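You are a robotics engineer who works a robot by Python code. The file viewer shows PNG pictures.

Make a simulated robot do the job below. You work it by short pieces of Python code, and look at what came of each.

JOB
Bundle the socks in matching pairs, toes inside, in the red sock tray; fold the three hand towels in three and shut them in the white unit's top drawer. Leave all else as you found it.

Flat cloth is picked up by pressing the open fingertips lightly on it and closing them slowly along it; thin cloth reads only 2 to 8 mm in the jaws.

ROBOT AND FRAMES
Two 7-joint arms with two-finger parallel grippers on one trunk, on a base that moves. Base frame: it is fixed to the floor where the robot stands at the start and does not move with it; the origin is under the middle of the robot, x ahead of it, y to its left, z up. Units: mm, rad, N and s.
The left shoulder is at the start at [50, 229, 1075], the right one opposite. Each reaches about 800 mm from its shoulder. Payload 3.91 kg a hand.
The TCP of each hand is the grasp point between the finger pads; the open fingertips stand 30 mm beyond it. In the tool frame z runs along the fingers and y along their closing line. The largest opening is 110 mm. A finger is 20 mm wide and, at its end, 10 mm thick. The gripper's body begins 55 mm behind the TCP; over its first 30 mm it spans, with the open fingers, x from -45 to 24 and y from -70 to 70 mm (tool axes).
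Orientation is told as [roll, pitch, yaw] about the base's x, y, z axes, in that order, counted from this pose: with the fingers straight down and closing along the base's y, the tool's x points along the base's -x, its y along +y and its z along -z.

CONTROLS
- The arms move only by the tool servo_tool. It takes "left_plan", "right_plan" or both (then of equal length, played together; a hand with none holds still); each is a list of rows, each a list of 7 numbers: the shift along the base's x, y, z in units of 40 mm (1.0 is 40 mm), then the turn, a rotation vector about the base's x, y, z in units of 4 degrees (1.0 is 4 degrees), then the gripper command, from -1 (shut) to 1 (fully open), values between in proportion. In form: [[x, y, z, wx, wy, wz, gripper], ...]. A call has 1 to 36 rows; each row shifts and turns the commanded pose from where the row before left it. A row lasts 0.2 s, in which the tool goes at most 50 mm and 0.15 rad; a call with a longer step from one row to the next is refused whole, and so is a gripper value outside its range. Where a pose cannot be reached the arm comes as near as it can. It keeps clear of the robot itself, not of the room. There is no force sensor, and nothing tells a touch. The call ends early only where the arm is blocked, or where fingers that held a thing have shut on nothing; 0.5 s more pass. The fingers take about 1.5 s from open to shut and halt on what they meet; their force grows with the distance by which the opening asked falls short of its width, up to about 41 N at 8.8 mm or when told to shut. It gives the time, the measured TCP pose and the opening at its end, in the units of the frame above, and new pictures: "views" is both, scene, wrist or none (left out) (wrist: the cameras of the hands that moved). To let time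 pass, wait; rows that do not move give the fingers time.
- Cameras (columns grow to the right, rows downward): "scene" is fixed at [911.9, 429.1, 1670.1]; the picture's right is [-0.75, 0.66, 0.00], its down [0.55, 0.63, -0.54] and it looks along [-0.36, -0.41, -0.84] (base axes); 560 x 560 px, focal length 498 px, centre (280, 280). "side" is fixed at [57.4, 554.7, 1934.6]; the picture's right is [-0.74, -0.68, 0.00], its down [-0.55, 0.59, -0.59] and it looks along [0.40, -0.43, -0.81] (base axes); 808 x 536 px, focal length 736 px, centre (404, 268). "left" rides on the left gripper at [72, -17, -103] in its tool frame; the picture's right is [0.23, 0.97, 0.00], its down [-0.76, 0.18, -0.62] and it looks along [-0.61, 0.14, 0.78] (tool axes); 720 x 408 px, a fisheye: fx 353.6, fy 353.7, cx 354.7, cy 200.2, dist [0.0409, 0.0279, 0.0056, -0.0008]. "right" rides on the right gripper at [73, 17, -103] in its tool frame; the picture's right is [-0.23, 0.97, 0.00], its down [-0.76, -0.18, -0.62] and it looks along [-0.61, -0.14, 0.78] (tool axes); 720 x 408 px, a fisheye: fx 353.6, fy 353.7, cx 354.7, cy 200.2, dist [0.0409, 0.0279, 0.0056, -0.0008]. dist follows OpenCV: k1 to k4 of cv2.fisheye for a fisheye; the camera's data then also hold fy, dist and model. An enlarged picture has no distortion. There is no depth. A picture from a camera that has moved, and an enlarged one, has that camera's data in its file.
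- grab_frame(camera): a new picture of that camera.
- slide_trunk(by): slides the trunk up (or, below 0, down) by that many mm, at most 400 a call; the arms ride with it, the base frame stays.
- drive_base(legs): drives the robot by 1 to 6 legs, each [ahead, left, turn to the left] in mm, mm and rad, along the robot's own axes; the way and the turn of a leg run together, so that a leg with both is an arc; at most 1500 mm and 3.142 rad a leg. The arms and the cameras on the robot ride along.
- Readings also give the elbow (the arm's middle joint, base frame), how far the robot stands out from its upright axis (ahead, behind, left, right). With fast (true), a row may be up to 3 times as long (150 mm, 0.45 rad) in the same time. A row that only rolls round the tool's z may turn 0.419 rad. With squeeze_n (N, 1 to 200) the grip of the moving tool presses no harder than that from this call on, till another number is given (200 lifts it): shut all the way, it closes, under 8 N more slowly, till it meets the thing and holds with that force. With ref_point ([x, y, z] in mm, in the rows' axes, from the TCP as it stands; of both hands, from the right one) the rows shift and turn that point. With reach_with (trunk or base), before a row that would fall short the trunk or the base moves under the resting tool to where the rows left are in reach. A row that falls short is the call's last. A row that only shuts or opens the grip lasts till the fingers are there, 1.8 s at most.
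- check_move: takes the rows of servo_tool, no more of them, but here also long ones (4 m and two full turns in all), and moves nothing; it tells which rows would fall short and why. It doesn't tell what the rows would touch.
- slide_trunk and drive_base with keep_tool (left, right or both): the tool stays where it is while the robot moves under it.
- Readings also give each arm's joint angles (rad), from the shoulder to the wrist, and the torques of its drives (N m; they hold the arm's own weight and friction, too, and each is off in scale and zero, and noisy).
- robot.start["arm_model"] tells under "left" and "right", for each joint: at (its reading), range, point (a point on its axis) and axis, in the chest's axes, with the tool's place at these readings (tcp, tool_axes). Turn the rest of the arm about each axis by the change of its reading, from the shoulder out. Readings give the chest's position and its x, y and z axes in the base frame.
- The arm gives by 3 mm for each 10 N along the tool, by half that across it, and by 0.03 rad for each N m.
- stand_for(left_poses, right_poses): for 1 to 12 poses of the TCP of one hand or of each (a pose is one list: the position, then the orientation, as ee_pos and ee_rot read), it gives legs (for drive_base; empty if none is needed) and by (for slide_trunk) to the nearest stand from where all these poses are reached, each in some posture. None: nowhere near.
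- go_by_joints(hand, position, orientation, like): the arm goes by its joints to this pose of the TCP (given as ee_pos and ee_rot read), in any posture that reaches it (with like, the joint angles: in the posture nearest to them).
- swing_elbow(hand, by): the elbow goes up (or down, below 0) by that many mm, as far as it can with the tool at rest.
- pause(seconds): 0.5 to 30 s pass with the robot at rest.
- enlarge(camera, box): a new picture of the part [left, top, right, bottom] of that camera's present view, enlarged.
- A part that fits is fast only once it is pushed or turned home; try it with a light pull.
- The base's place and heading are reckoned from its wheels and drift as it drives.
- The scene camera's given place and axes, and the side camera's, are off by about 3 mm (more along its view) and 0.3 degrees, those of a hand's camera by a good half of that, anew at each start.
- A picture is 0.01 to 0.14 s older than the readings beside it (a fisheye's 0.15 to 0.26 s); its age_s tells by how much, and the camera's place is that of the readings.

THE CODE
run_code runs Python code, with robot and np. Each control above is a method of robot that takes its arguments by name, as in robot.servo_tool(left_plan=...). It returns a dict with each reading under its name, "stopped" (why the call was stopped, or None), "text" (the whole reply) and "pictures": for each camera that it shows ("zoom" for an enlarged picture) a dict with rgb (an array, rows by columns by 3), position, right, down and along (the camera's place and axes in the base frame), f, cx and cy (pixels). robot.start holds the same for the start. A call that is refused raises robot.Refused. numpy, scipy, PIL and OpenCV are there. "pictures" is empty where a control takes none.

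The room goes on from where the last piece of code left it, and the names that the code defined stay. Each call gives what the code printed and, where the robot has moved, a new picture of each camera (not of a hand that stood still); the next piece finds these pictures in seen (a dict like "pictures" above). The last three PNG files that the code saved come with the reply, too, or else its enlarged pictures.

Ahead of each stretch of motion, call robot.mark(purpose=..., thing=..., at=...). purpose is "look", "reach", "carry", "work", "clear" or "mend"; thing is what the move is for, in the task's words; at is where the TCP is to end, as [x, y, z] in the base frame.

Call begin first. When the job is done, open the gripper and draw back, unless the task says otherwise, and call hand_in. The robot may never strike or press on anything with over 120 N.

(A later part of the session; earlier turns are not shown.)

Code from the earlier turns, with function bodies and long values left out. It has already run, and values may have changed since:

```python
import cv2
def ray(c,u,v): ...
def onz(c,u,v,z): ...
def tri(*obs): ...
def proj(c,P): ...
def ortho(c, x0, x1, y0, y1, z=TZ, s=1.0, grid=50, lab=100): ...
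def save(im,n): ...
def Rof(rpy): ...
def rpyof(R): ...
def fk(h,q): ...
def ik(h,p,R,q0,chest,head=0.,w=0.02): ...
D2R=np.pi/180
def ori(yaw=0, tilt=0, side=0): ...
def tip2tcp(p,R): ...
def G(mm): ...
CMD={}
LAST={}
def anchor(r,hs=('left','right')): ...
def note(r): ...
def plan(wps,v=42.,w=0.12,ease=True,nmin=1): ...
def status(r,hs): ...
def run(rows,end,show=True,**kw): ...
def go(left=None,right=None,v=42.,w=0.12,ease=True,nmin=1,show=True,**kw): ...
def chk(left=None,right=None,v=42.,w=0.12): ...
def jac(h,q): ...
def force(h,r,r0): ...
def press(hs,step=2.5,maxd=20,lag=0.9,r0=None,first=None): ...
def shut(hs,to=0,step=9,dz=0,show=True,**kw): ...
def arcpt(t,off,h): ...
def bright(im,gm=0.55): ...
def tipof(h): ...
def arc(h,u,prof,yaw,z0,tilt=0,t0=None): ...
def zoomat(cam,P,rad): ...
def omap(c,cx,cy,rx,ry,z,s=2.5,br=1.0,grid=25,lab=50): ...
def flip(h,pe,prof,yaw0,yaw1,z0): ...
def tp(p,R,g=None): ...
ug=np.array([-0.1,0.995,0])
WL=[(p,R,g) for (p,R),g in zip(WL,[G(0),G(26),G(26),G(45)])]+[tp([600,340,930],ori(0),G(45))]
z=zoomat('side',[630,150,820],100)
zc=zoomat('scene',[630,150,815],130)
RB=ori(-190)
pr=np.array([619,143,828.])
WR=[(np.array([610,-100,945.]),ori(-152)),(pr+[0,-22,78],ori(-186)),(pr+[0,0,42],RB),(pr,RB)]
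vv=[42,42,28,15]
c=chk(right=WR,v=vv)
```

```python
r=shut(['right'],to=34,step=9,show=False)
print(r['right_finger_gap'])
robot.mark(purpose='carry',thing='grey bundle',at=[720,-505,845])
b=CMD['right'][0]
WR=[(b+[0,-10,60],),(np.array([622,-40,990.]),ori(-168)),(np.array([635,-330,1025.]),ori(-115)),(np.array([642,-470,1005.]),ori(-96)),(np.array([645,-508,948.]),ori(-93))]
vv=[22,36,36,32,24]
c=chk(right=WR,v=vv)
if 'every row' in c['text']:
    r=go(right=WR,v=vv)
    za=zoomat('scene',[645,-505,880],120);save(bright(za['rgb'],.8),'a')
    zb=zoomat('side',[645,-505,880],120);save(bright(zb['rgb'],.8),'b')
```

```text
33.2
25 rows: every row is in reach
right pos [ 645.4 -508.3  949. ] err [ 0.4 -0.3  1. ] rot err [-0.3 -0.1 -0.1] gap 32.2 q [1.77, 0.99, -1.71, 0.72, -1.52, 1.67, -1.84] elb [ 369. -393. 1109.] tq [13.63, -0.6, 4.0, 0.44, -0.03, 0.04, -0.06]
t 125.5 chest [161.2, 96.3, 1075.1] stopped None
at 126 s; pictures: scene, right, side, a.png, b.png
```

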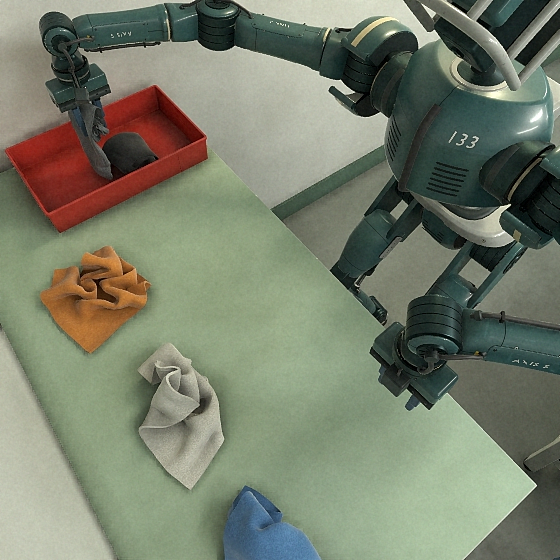

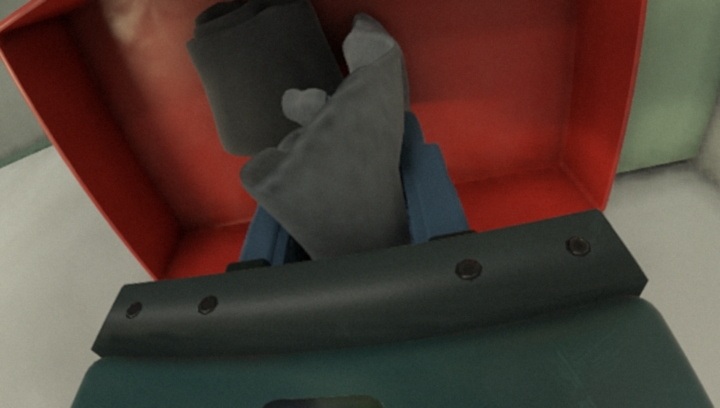

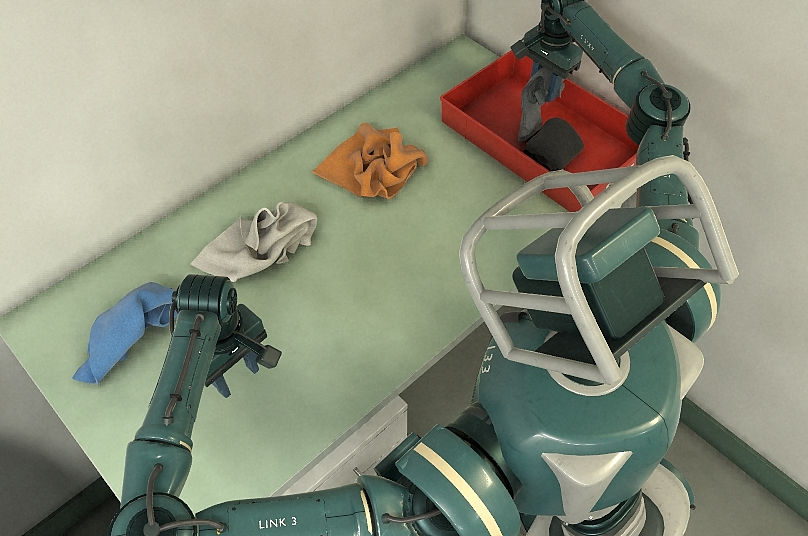

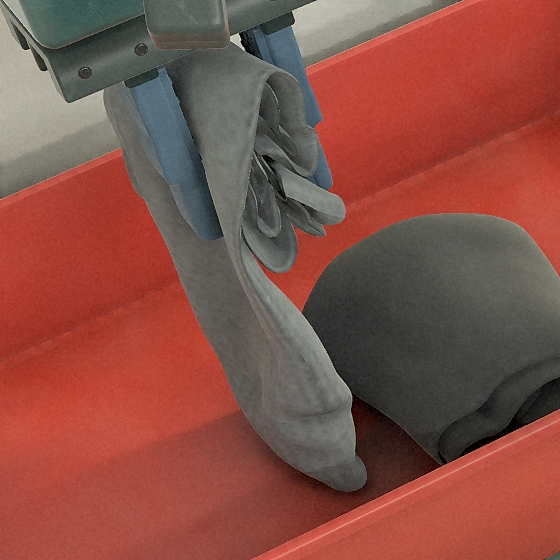

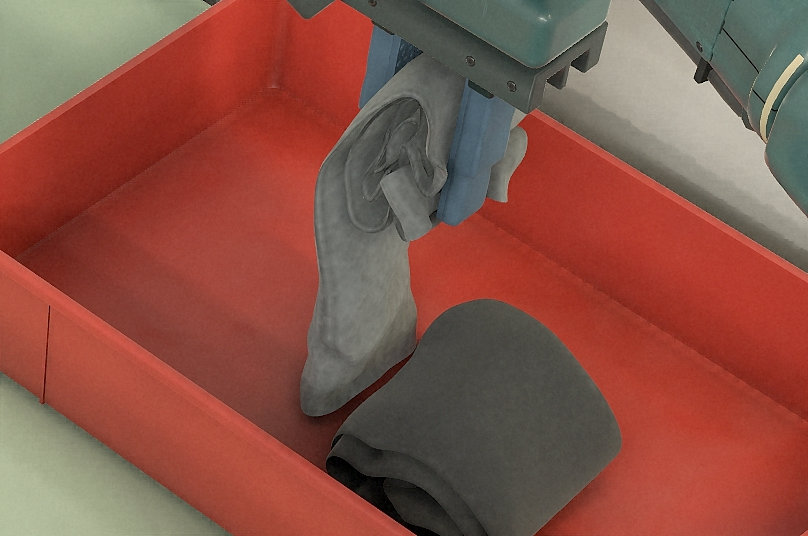

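```python
WR=[tp([672,-509,908],ori(-93,0,6)),tp([702,-510,886],ori(-93,0,12)),tp([728,-511,856],ori(-93,0,17)),tp([741,-512,828],ori(-93,0,21)),tp([735,-512,819],ori(-93,0,28))]
c=chk(right=WR,v=18)
if 'every row' in c['text']:
    r=go(right=WR,v=18)
    za=zoomat('scene',[700,-505,830],120);save(bright(za['rgb'],.8),'a')
    zb=zoomat('side',[700,-505,830],120);save(bright(zb['rgb'],.8),'b')
```

```text
10 rows: every row is in reach
right pos [ 720.6 -512.1  846.1] err [-0.3 -0.8  0.6] rot err [-0.  -0.3  0. ] gap 32.2 q [1.45, 1.06, -1.61, 0.83, -1.38, 0.94, -1.86] elb [ 352. -404. 1057.] tq [12.49, 2.8, 5.45, -0.1, 0.19, -0.4, -0.15]
t 131.9 chest [160.8, 96.3, 1078.6] stopped None
at 132 s; pictures: scene, right, side, a.png, b.png
```

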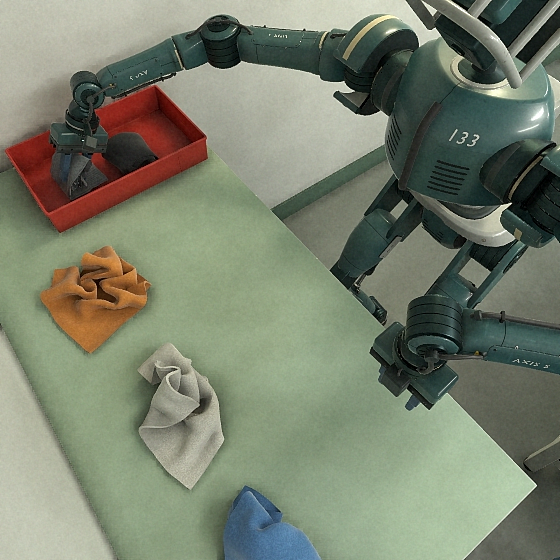

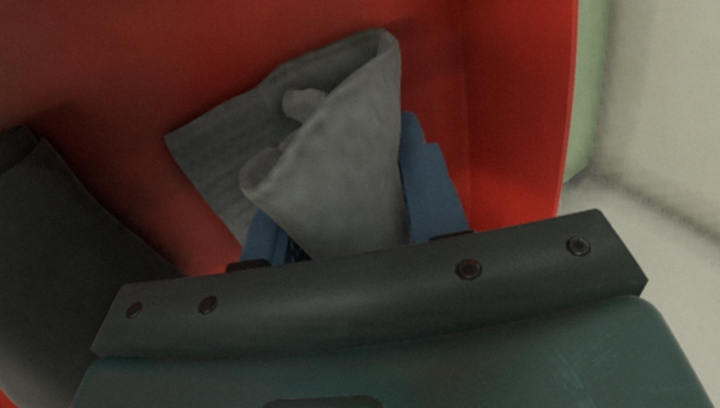

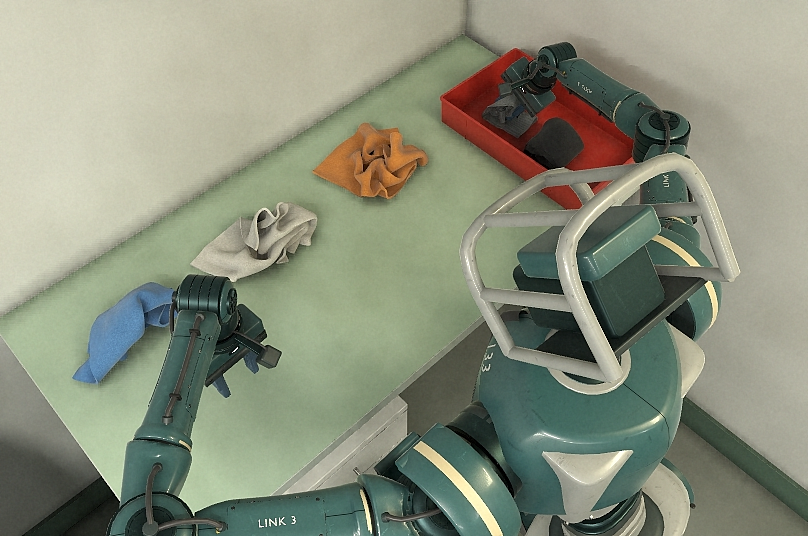

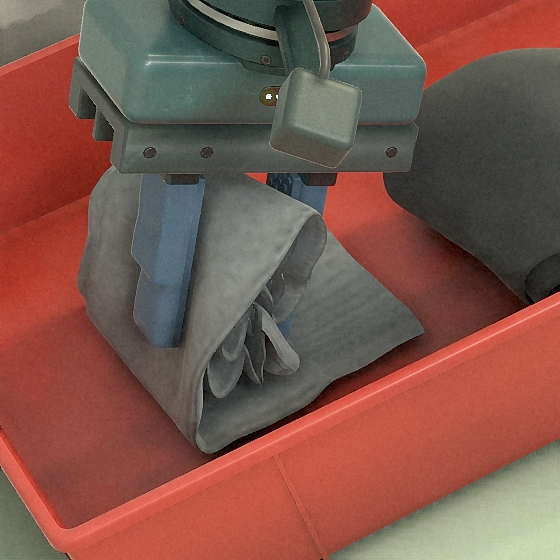

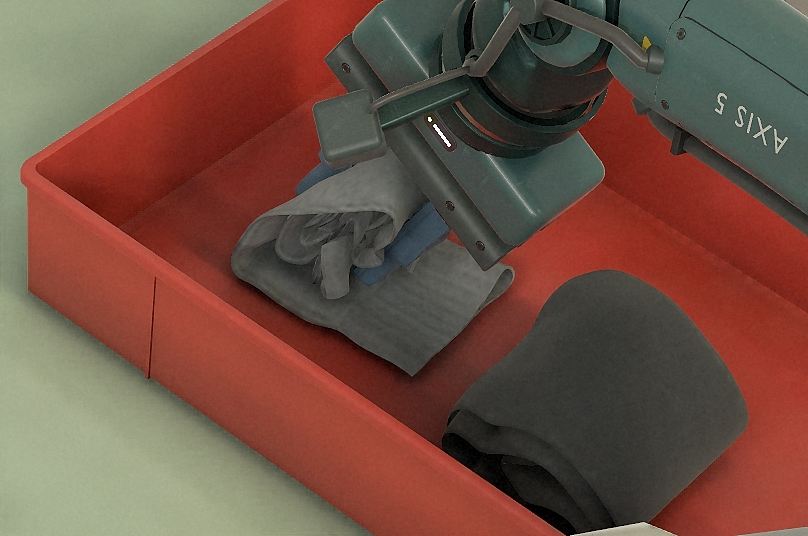

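```python
robot.mark(purpose='carry',thing='grey bundle',at=[695,-510,850])
r=go(right=[tp([722,-511,828],ori(-93,0,29)),tp([706,-510,824],ori(-93,0,29))],v=10,show=False)
robot.mark(purpose='clear',thing='grey bundle',at=[610,-330,980])
WR=[tp([705,-510,828],ori(-93,0,28),G(50)),tp([702,-510,837],ori(-93,0,26),G(76)),tp([692,-508,864],ori(-93,0,22),G(82)),tp([672,-490,915],ori(-88,0,14),G(82)),tp([620,-340,955],ori(-60,0,0),G(60))]
r=go(right=WR,v=[3,4,14,28,38])
za=zoomat('scene',[660,-505,830],140);save(bright(za['rgb'],.8),'a')
zb=zoomat('side',[660,-505,830],120);save(bright(zb['rgb'],.8),'b')
```

```text
right pos [ 619.2 -340.4  985.8] err [-0.8 -0.4  0.8] rot err [-0.1 -0.1  0.1] gap 59.2 q [1.85, 1.11, -1.65, 1.48, -1.46, 1.76, -1.78] elb [ 333. -412. 1117.] tq [11.86, -1.58, 5.92, -0.4, -0.1, 0.13, -0.07]
t 137.2 chest [161.4, 96.3, 1074.9] stopped None
at 137 s; pictures: scene, right, side, a.png, b.png
```

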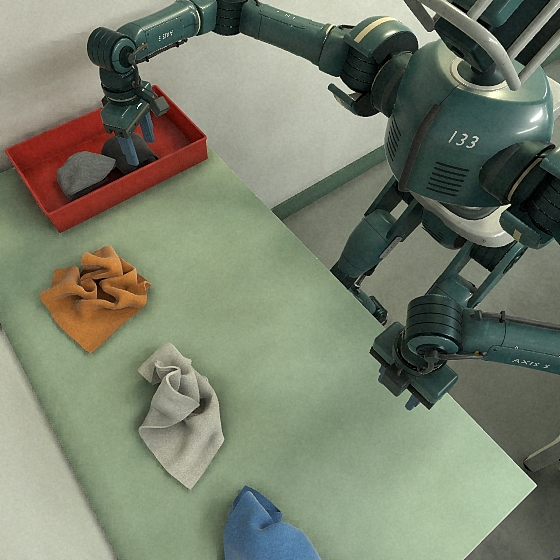

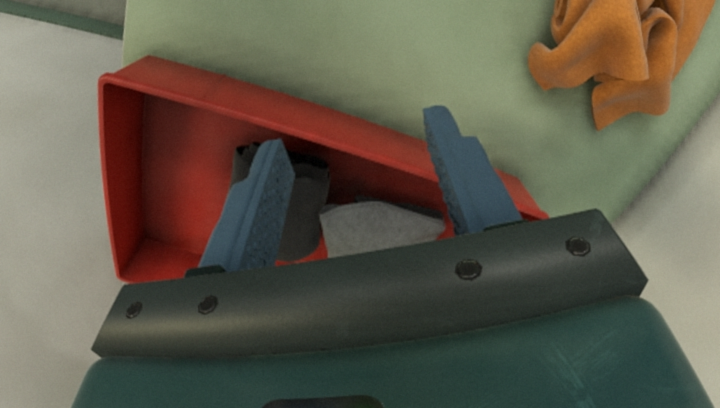

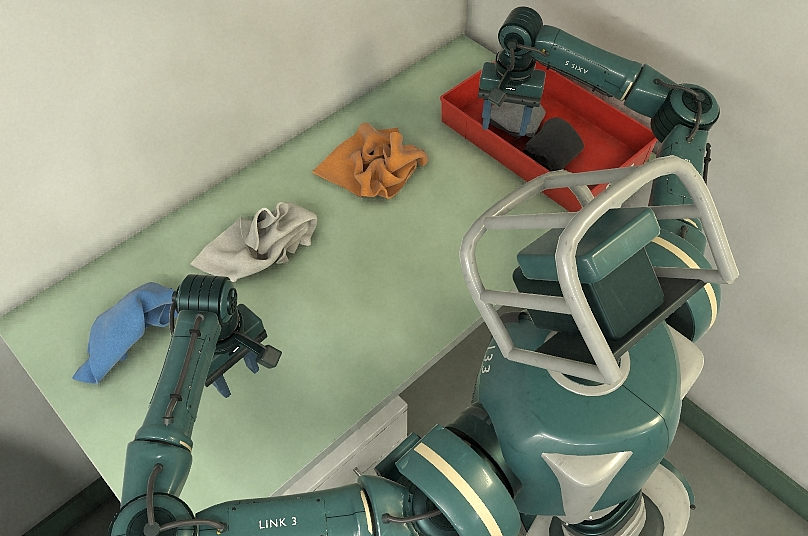

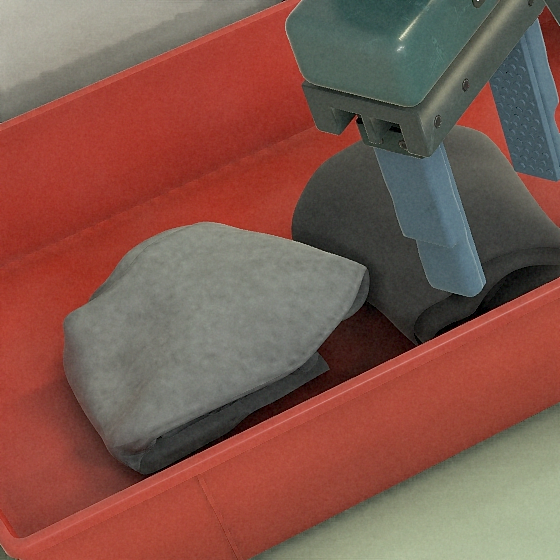

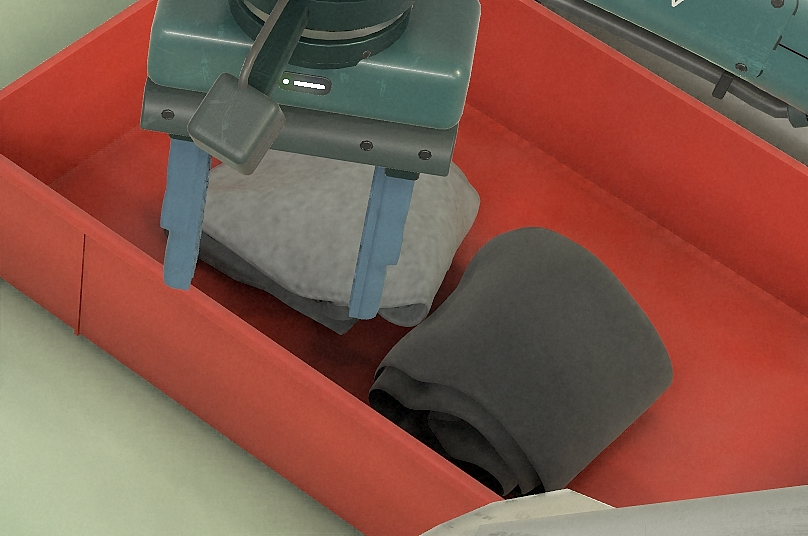

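```python
w1=zoomat('scene',[865,90,830],140);w2=zoomat('side',[865,90,830],115)
save(w1['rgb'],'a');save(w2['rgb'],'b')
b2=zoomat('side',[890,385,830],110);save(b2['rgb'],'c')
```

```text
at 137 s; pictures: a.png, b.png, c.png
```

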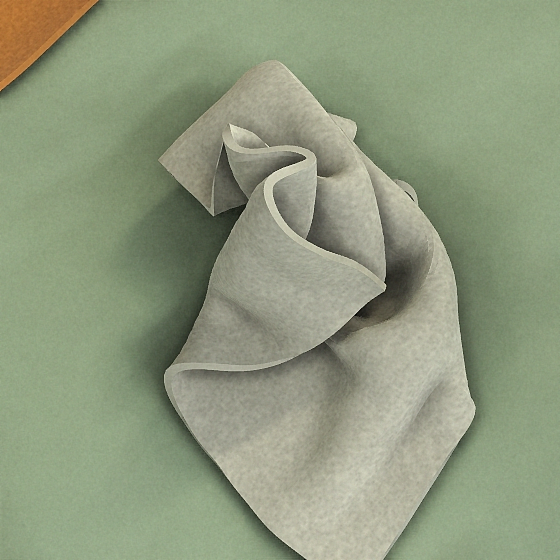

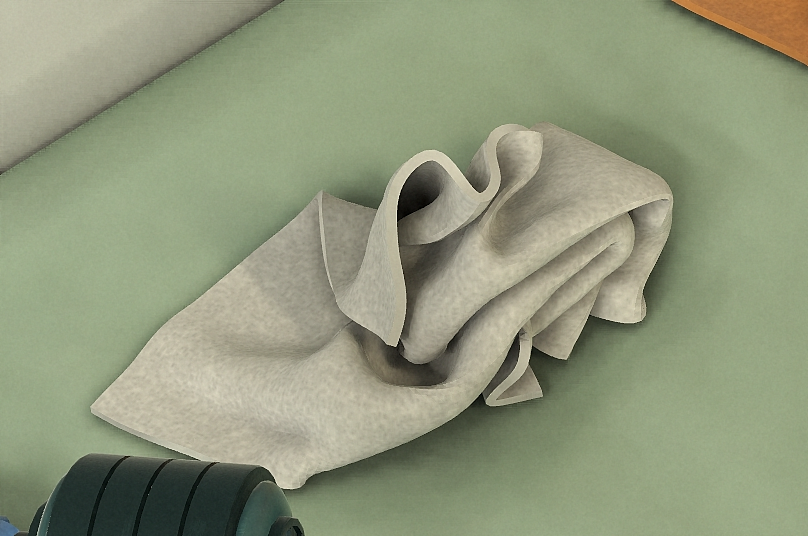

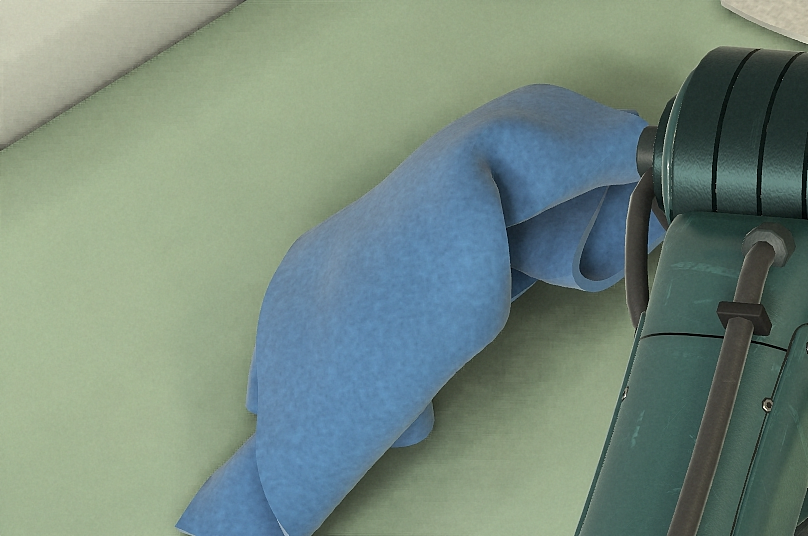

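```python
o1=zoomat('scene',[850,-210,830],135);o2=zoomat('side',[850,-210,830],105)
save(o1['rgb'],'a');save(o2['rgb'],'b')
b1=robot.enlarge(camera='scene', box=[215,470,325,560])['pictures']['zoom'];save(b1['rgb'],'c')
```

```text
at 137 s; pictures: a.png, b.png, c.png
```

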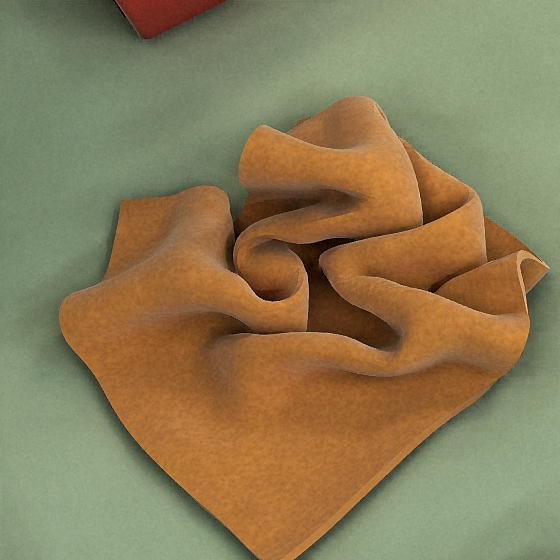

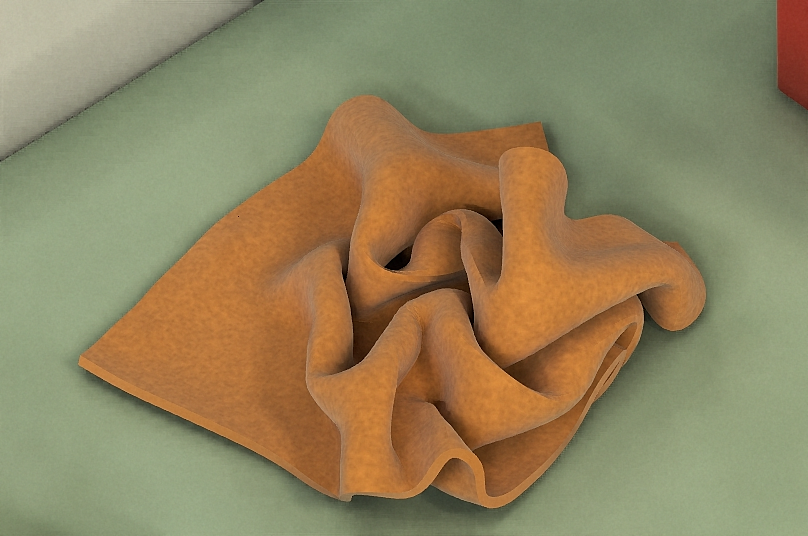

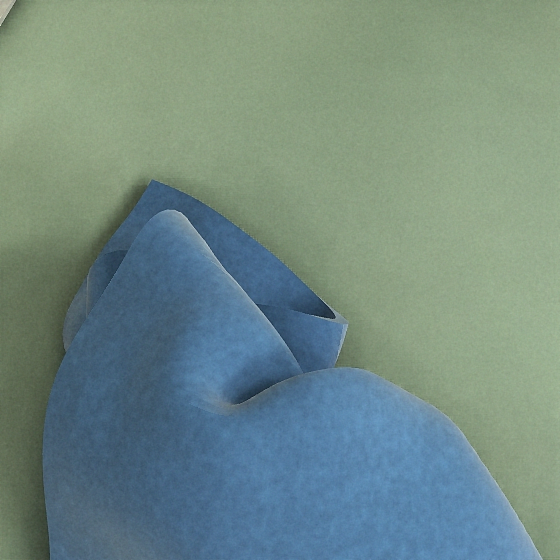

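```python
w1=zoomat('scene',[880,110,830],160);save(w1['rgb'],'a')
w1o=zoomat('scene',[865,90,830],140)
W1=onz(w2,92,409,806);print('W1',W1)
pts=[('bend',(165,375),(321,191)),('mid',(290,358),(338,306)),('W2',(386,287),(399,346)),('arch top',(272,185),(432,153)),('dip',(311,158),(484,195)),('arch2',(230,127),(507,128)),('right low',(215,215),(545,125)),('top right',(272,62),(668,196)),('lb',(473,405),(297,487))]
PP={}
for nm,a,b in pts:
    PP[nm],e=tri((w1o,*a),(w2,*b));print(nm,PP[nm],e)
print('len',np.linalg.norm(PP['bend']-W1)+np.linalg.norm(PP['mid']-PP['bend'])+np.linalg.norm(PP['W2']-PP['mid']))
for nm,a,b in [('O2',(122,199),(541,123)),('hump',(62,310),(362,97)),('Ob',(548,268),(497,506))]:
    print(nm,tri((o1,*a),(o2,*b)))
print('O1',onz(o2,80,358,807),onz(o2,215,225,807))
```

```text
W1 [921.8 217.3 806. ]
bend [931.   84.8 821.1] [2.0, 2.0]
mid [882.3 116.2 814.5] [0.2, 0.2]
W2 [829.9 124.5 838.3] [2.5, 2.5]
arch top [847.1  77.9 905.6] [2.3, 2.3]
dip [825.1  72.4 892.1] [2.5, 2.5]
arch2 [844.8  39.5 893.8] [0.7, 0.7]
right low [869.5  23.3 839.7] [19.7, 19.7]
top right [804.7  -4.4 842.1] [1.3, 1.3]
lb [829.5 186.2 803.9] [1.8, 1.8]
len 250.20753308850922
O2 (array([ 882.6, -319.5,  809.5]), [1.9, 1.9])
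hump (array([ 932. , -267. ,  827.9]), [2.3, 2.3])
Ob (array([ 752.5, -154.4,  811.3]), [3.2, 3.2])
O1 [ 927.6 -106.8  807. ] [ 941.2 -193.1  807. ]
at 137 s; pictures: a.png
```

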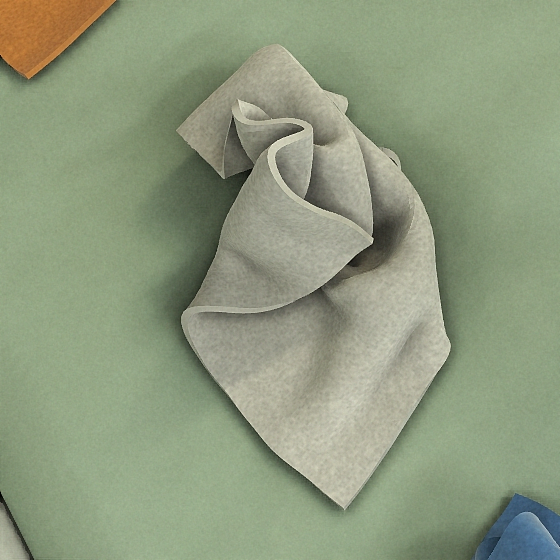

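```python
def unit(v): v=np.array(v,float);return v/np.linalg.norm(v)
def frame(z,y):
    z=unit(z);y=np.array(y,float);y=unit(y-z*(y@z));return np.c_[np.cross(y,z),y,z]
es=unit(PP['mid']-PP['W2']);el=unit(PP['arch top']-PP['W2'])
RW=frame([0.74,0.0,-0.67],[0.3,0.88,0.3])
print(RW.round(2).tolist(),rpyof(RW)/D2R)
gp=PP['W2']+np.array([-4,-8,-4])+22*es+10*el
pre=gp-60*RW[:,2]
WR=[tp([680,-120,960],ori(-35,15),G(40)),tp(pre-40*RW[:,2]+[0,-15,0],RW,G(30)),tp(pre,RW,G(30))]
c=chk(right=WR,v=[42,38,22])
robot.mark(purpose='reach',thing='corner of the white towel',at=tip2tcp(gp,RW).tolist())
if 'every row' in c['text']:
    r=go(right=WR,v=[42,38,22],views='wrist')
    seen_r=r['pictures']['right']
    zr=robot.enlarge(camera='right', box=[200,0,520,240])['pictures']['zoom'];save(zr['rgb'],'a')
    w1=zoomat('scene',[840,110,850],90);w2=zoomat('side',[840,110,850],70)
    save(w1['rgb'],'b');save(w2['rgb'],'c')
```

```text
[[-0.6, 0.29, 0.74], [0.43, 0.9, 0.0], [-0.67, 0.32, -0.67]] [ 25.6 -41.9 -35.7]
15 rows: every row is in reach
right pos [780.3 107.4 894.2] err [-0.7 -0.4  0.5] rot err [-0.1  0.   0. ] gap 30.8 q [1.62, 0.07, -1.82, 1.32, -2.32, 1.13, -1.22] elb [ 508. -155. 1086.] tq [16.09, 2.03, 6.31, -0.2, -0.71, 0.01, 0.02]
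t 140.7 chest [161.0, 96.2, 1075.9] stopped None
at 141 s; pictures: scene, right, side, a.png, b.png, c.png
```

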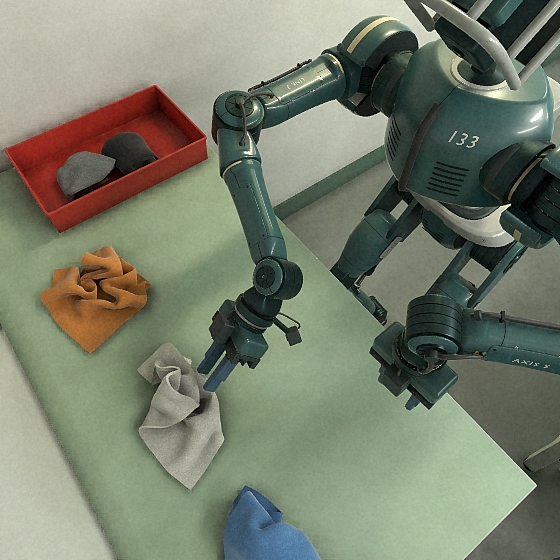

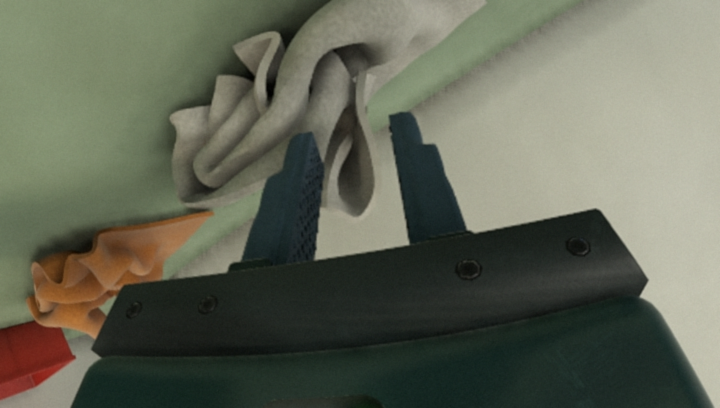

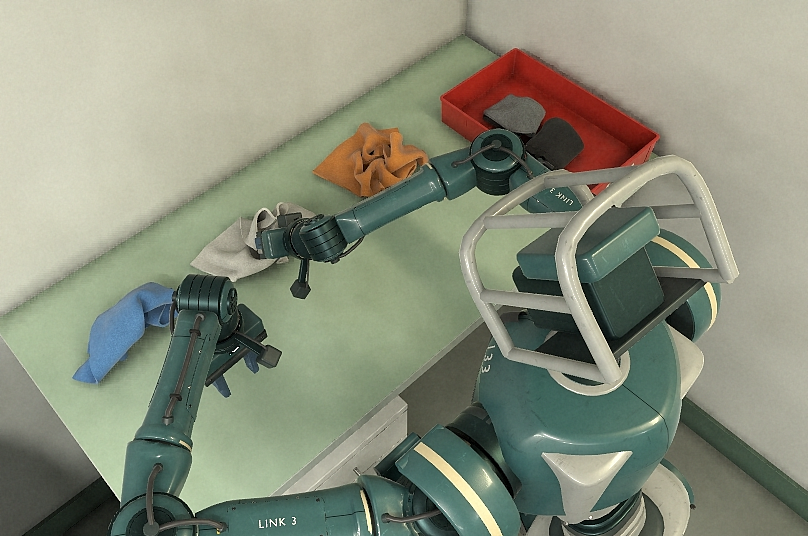

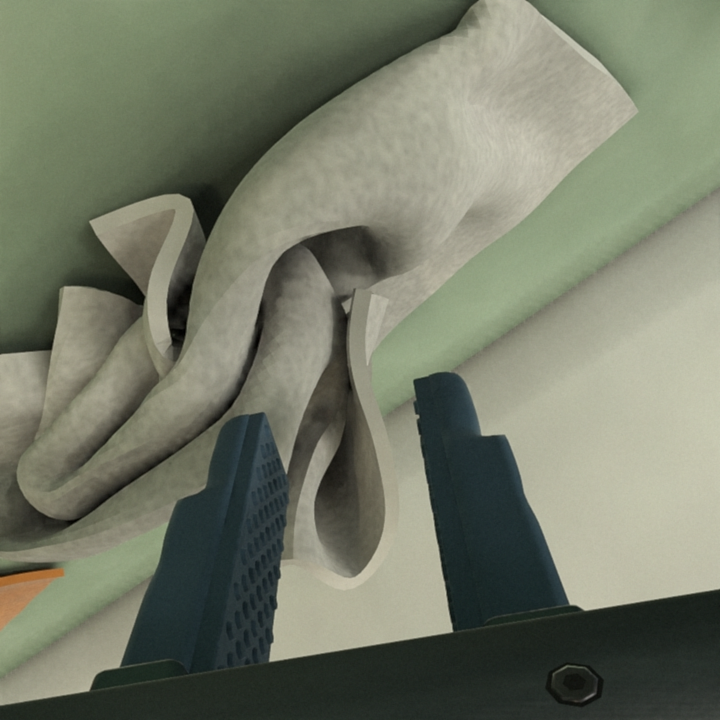

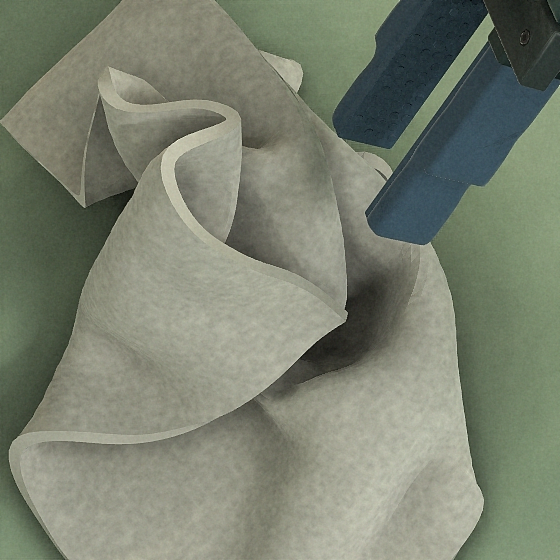

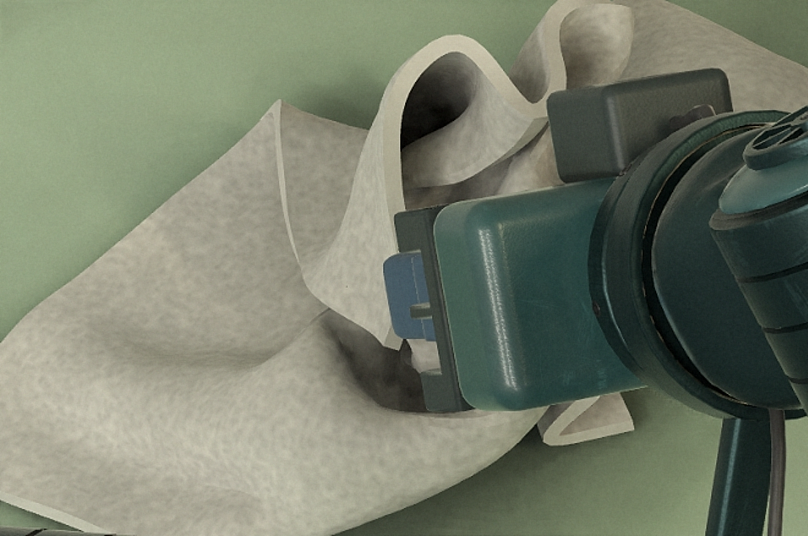

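```python
def fingers(tip,R,gap):
    o=[]
    for sg in(-1,1):
        o.append(np.array([tip+R[:,0]*a+R[:,1]*sg*(gap/2+b)-R[:,2]*c for c in(0,30) for a,b in((10,0),(10,10),(-10,10),(-10,0))]))
    return o
def drawf(c,tip,R,gap,off=(0,0,0),col=(255,0,0),im=None):
    im=c['rgb'].copy() if im is None else im
    for f in fingers(np.array(tip)+off,R,gap):
        uv=np.round(proj(c,f)).astype(np.int32)
        cv2.polylines(im,[uv[:4]],True,col,1,cv2.LINE_AA)
        for i in range(4): cv2.line(im,tuple(uv[i].tolist()),tuple(uv[i+4].tolist()),col,1,cv2.LINE_AA)
    return im
def mtip(h):
    R=Rof(LAST[h+'_ee_rot']);return np.array(LAST[h+'_ee_pos'])+30*R[:,2],R
t,R=mtip('right')
offR=np.array([3,7,5.])
im=drawf(w1,t,R,30.8,offR);save(im,'b')
def shifted(c,off): d=dict(c);d['position']=np.array(c['position'])-off;return d
print('W2',tri((zr,365,293),(shifted(w1,offR),345,315)))
print('arch',tri((zr,355,585),(shifted(w1,offR),178,150)))
print('edge mid',tri((zr,367,400),(shifted(w1,offR),280,278)))
print('gp',gp)
im=drawf(zr,t,R,30.8,col=(0,255,0));im=drawf(zr,gp,R,30.8,im=im);save(im,'a')
```

```text
W2 (array([827.9, 121.3, 837.5]), [0.2, 0.2])
arch (array([841.9,  72.6, 899.9]), [1.3, 1.3])
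edge mid (array([837.7, 105.7, 857.5]), [0.5, 0.5])
gp [847.7 107.8 833.3]
at 141 s; pictures: b.png, a.png
```

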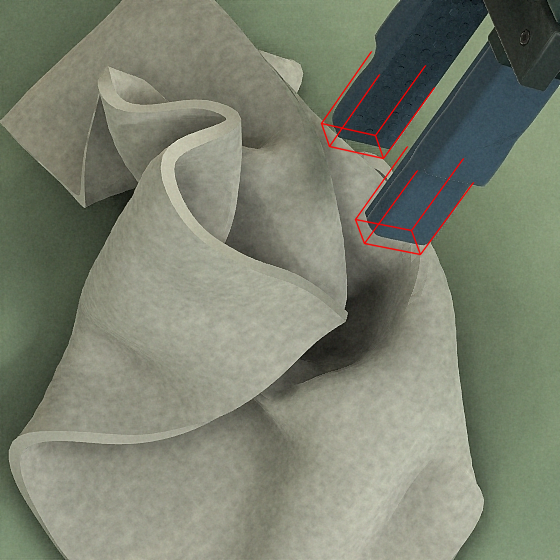

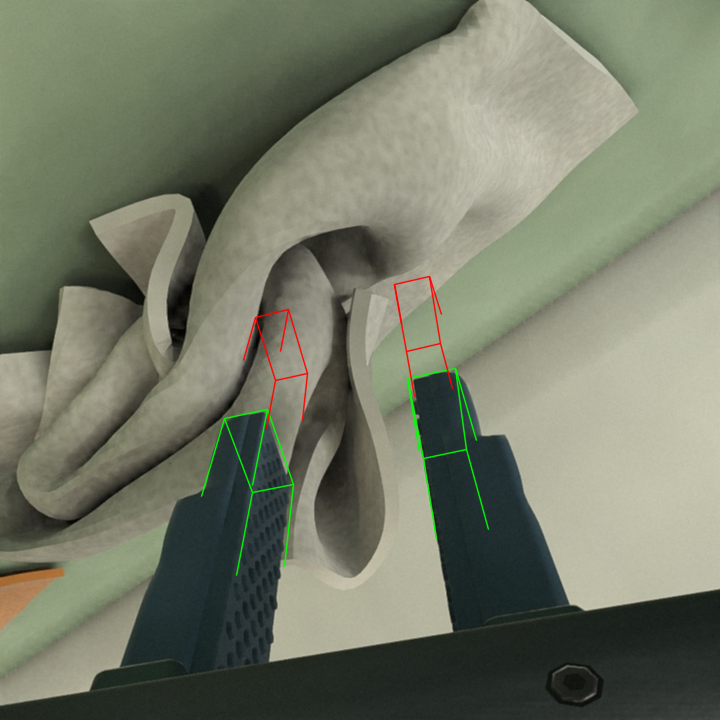

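```python
g2=gp+RW[:,1]*13-RW[:,0]*2-RW[:,2]*1
r=go(right=[tp(g2-32*RW[:,2],RW),tp(g2,RW)],v=[18,12])
zr=robot.enlarge(camera='right', box=[230,30,490,230])['pictures']['zoom'];save(zr['rgb'],'a')
w1=zoomat('scene',[840,110,850],90);save(w1['rgb'],'b')
```

```text
right pos [829.4 118.5 860.3] err [-0.4 -0.2  0.7] rot err [-0.1  0.1 -0. ] gap 30.8 q [1.52, -0.07, -1.83, 0.96, -2.29, 0.97, -1.36] elb [ 507. -111. 1057.] tq [17.15, 1.52, 5.25, -0.32, -0.61, 0.0, -0.07]
t 142.4 chest [160.9, 96.2, 1075.9] stopped None
at 143 s; pictures: scene, right, side, a.png, b.png
```

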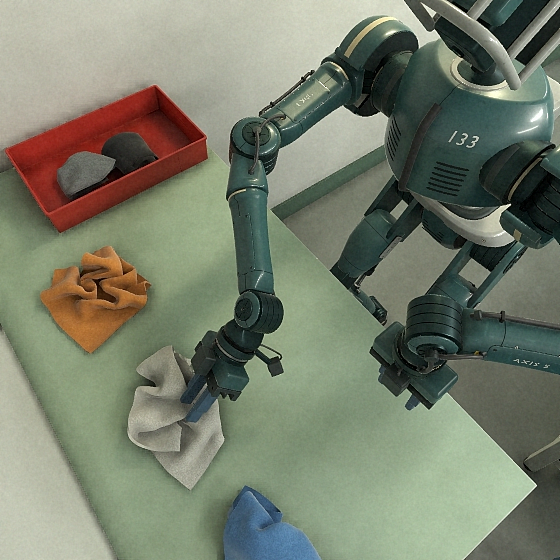

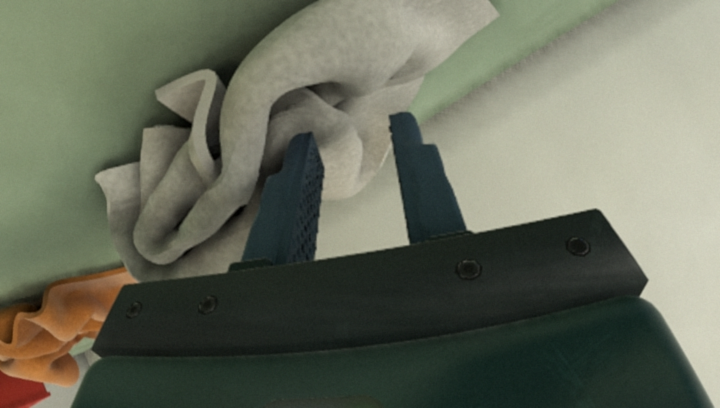

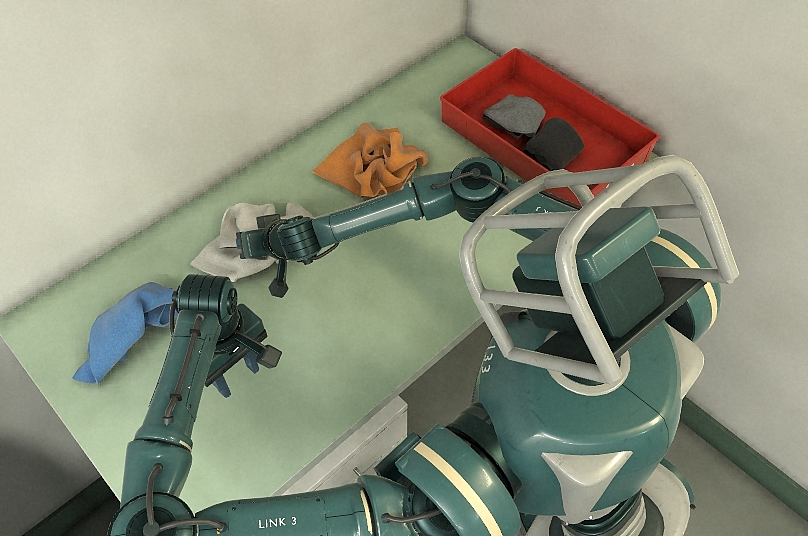

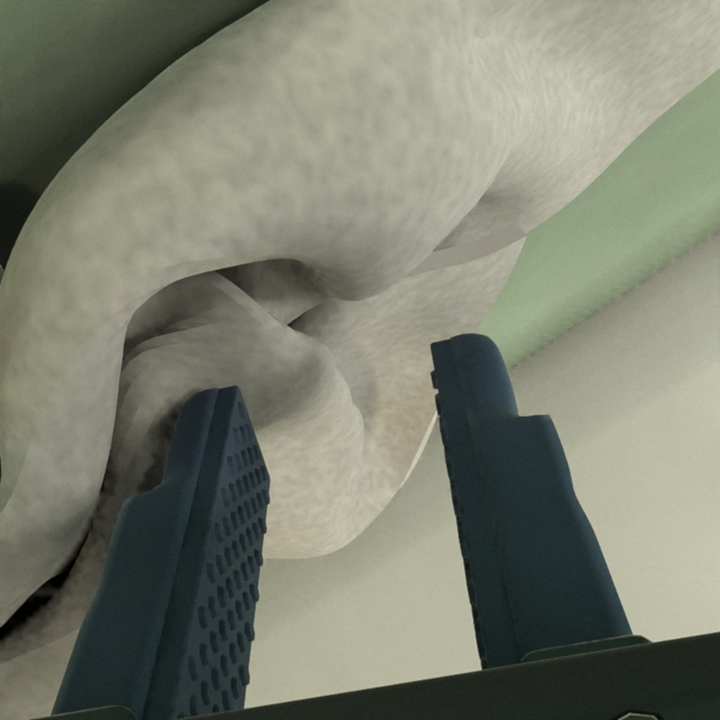

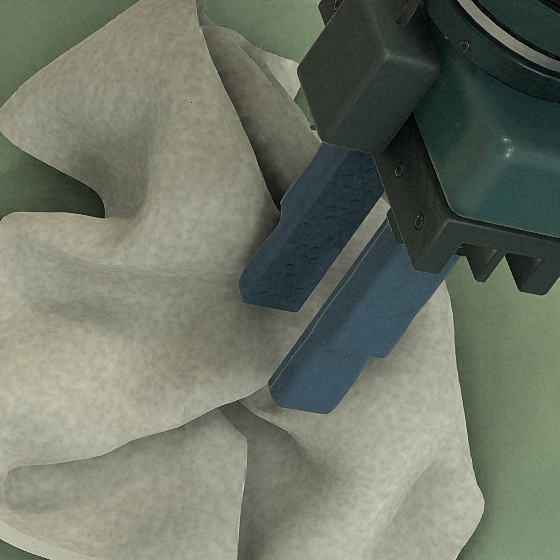

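```python
RLw=ori(-48,40)
cd=RLw[:,1].copy();fw=unit([RLw[0,2],RLw[1,2],0])
gW=np.array([923,217,807.])-cd*17+fw*11
t,R=mtip('right')
WR=[tp(t-45*R[:,2]+[0,0,5],R),tp([740,10,930],ori(-50,25,10)),tp([660,-110,950],ori(-90,0,5)),tp([640,-130,950],ori(-100,-5,5))]
WL=[tp([625,335,932],ori(-4,4),G(42)),tp([760,290,915],ori(-25,22)),tp(gW+[-22,18,60],RLw),tp(gW+[0,0,22],RLw)]
c=chk(left=WL,right=WR,v=[26,40,40,24])
robot.mark(purpose='mend',thing='corner of the white towel',at=tip2tcp(gW,RLw).tolist())
if 'every row' in c['text']:
    r=go(left=WL,right=WR,v=[26,40,40,24])
    zl=robot.enlarge(camera='left', box=[230,10,490,230])['pictures']['zoom']
    save(drawf(zl,gW+[0,0,3],RLw,42),'a')
```

```text
17 rows: every row is in reach
left pos [903.7 210.7 852.5] err [-1.1 -1.1  0.5] rot err [-0.1  0.2  0.3] gap 41.6 q [1.42, 0.24, -1.47, 0.46, 1.9, -0.91, -0.74] elb [ 529.  360. 1031.] tq [18.76, 0.87, 2.81, 0.51, 0.26, 0.55, 0.04]
right pos [ 636.5 -132.6  980.8] err [-0.5 -0.5  1. ] rot err [-0.  -0.1 -0.1] gap 30.8 q [1.7, 0.81, -1.44, 1.72, -1.49, 1.66, -0.52] elb [ 413. -357. 1106.] tq [13.96, 0.37, 6.76, -0.15, -0.09, 0.04, -0.17]
t 146.6 chest [161.3, 96.4, 1074.7] stopped None
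at 147 s; pictures: scene, right, left, side, a.png
```

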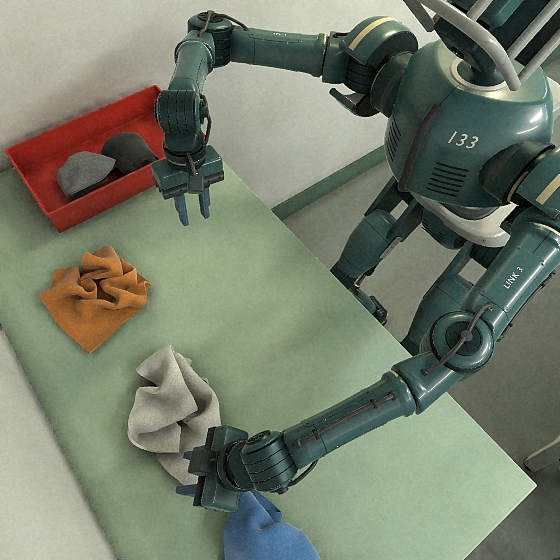

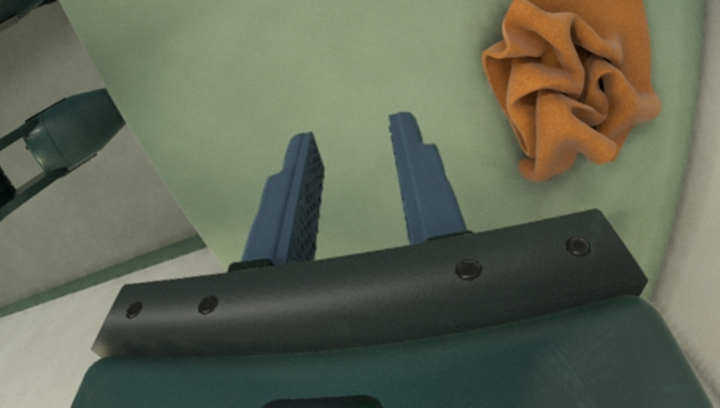

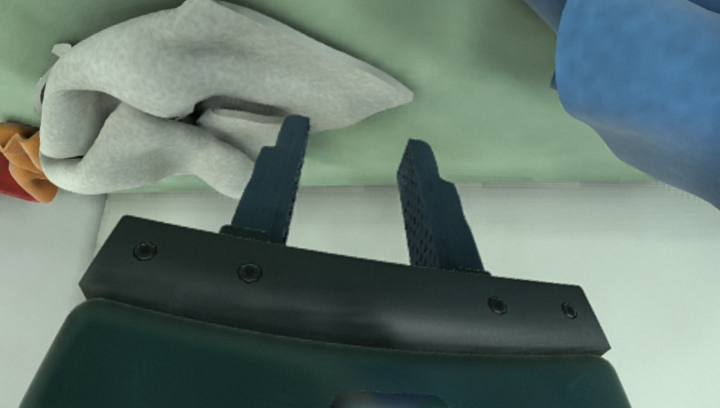

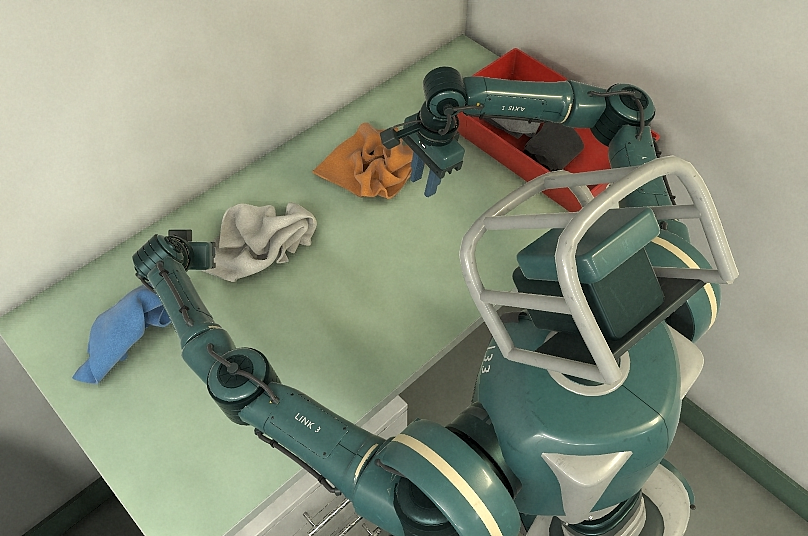

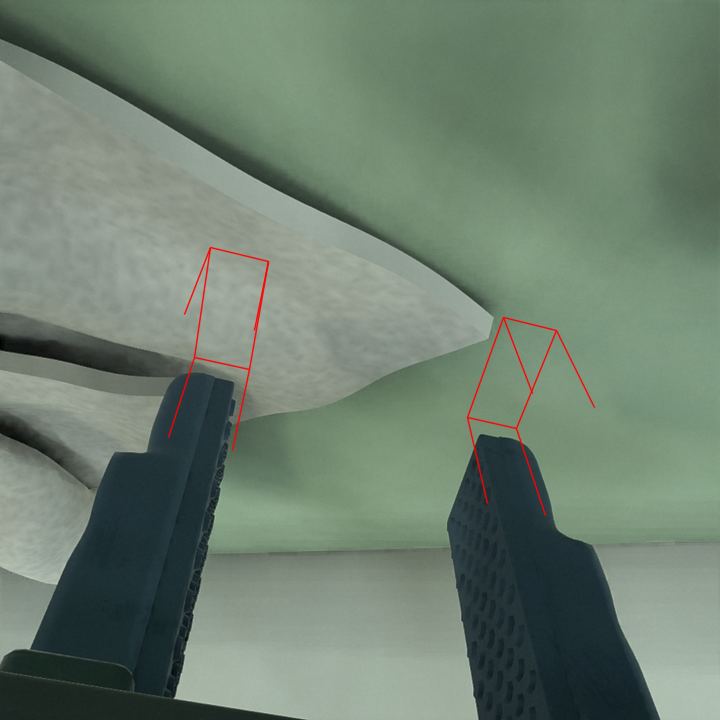

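```python
r=go(left=[tp(gW+[0,0,-0.5],RLw)],v=10)
a=CMD['left'][0]
r=go(left=[(a-cd*12,None,G(0)),(None,None,G(0))],v=2.2,ease=False)
zl=robot.enlarge(camera='left', box=[230,10,490,230])['pictures']['zoom'];save(zl['rgb'],'a')
```

```text
left pos [903.9 210.8 832.1] err [-0.9 -1.   2.6] rot err [-0.3  0.  -0.2] gap 41.6 q [1.38, 0.2, -1.43, 0.36, 1.92, -0.9, -0.83] elb [ 529.  347. 1021.] tq [15.79, -0.08, 1.82, -0.16, 0.08, 0.05, -0.12]
t 147.7 chest [160.8, 96.3, 1074.8] stopped None
left pos [895.4 202.4 832.6] err [-0.5 -1.4  3.1] rot err [-0.1 -0.3  0.1] gap 5.6 q [1.4, 0.28, -1.53, 0.55, 1.92, -0.83, -0.7] elb [ 526.  371. 1023.] tq [15.51, 0.96, 2.15, -0.52, -0.09, -0.04, -0.03]
t 154.4 chest [160.9, 96.2, 1074.7] stopped None
at 154 s; pictures: scene, left, side, a.png
```

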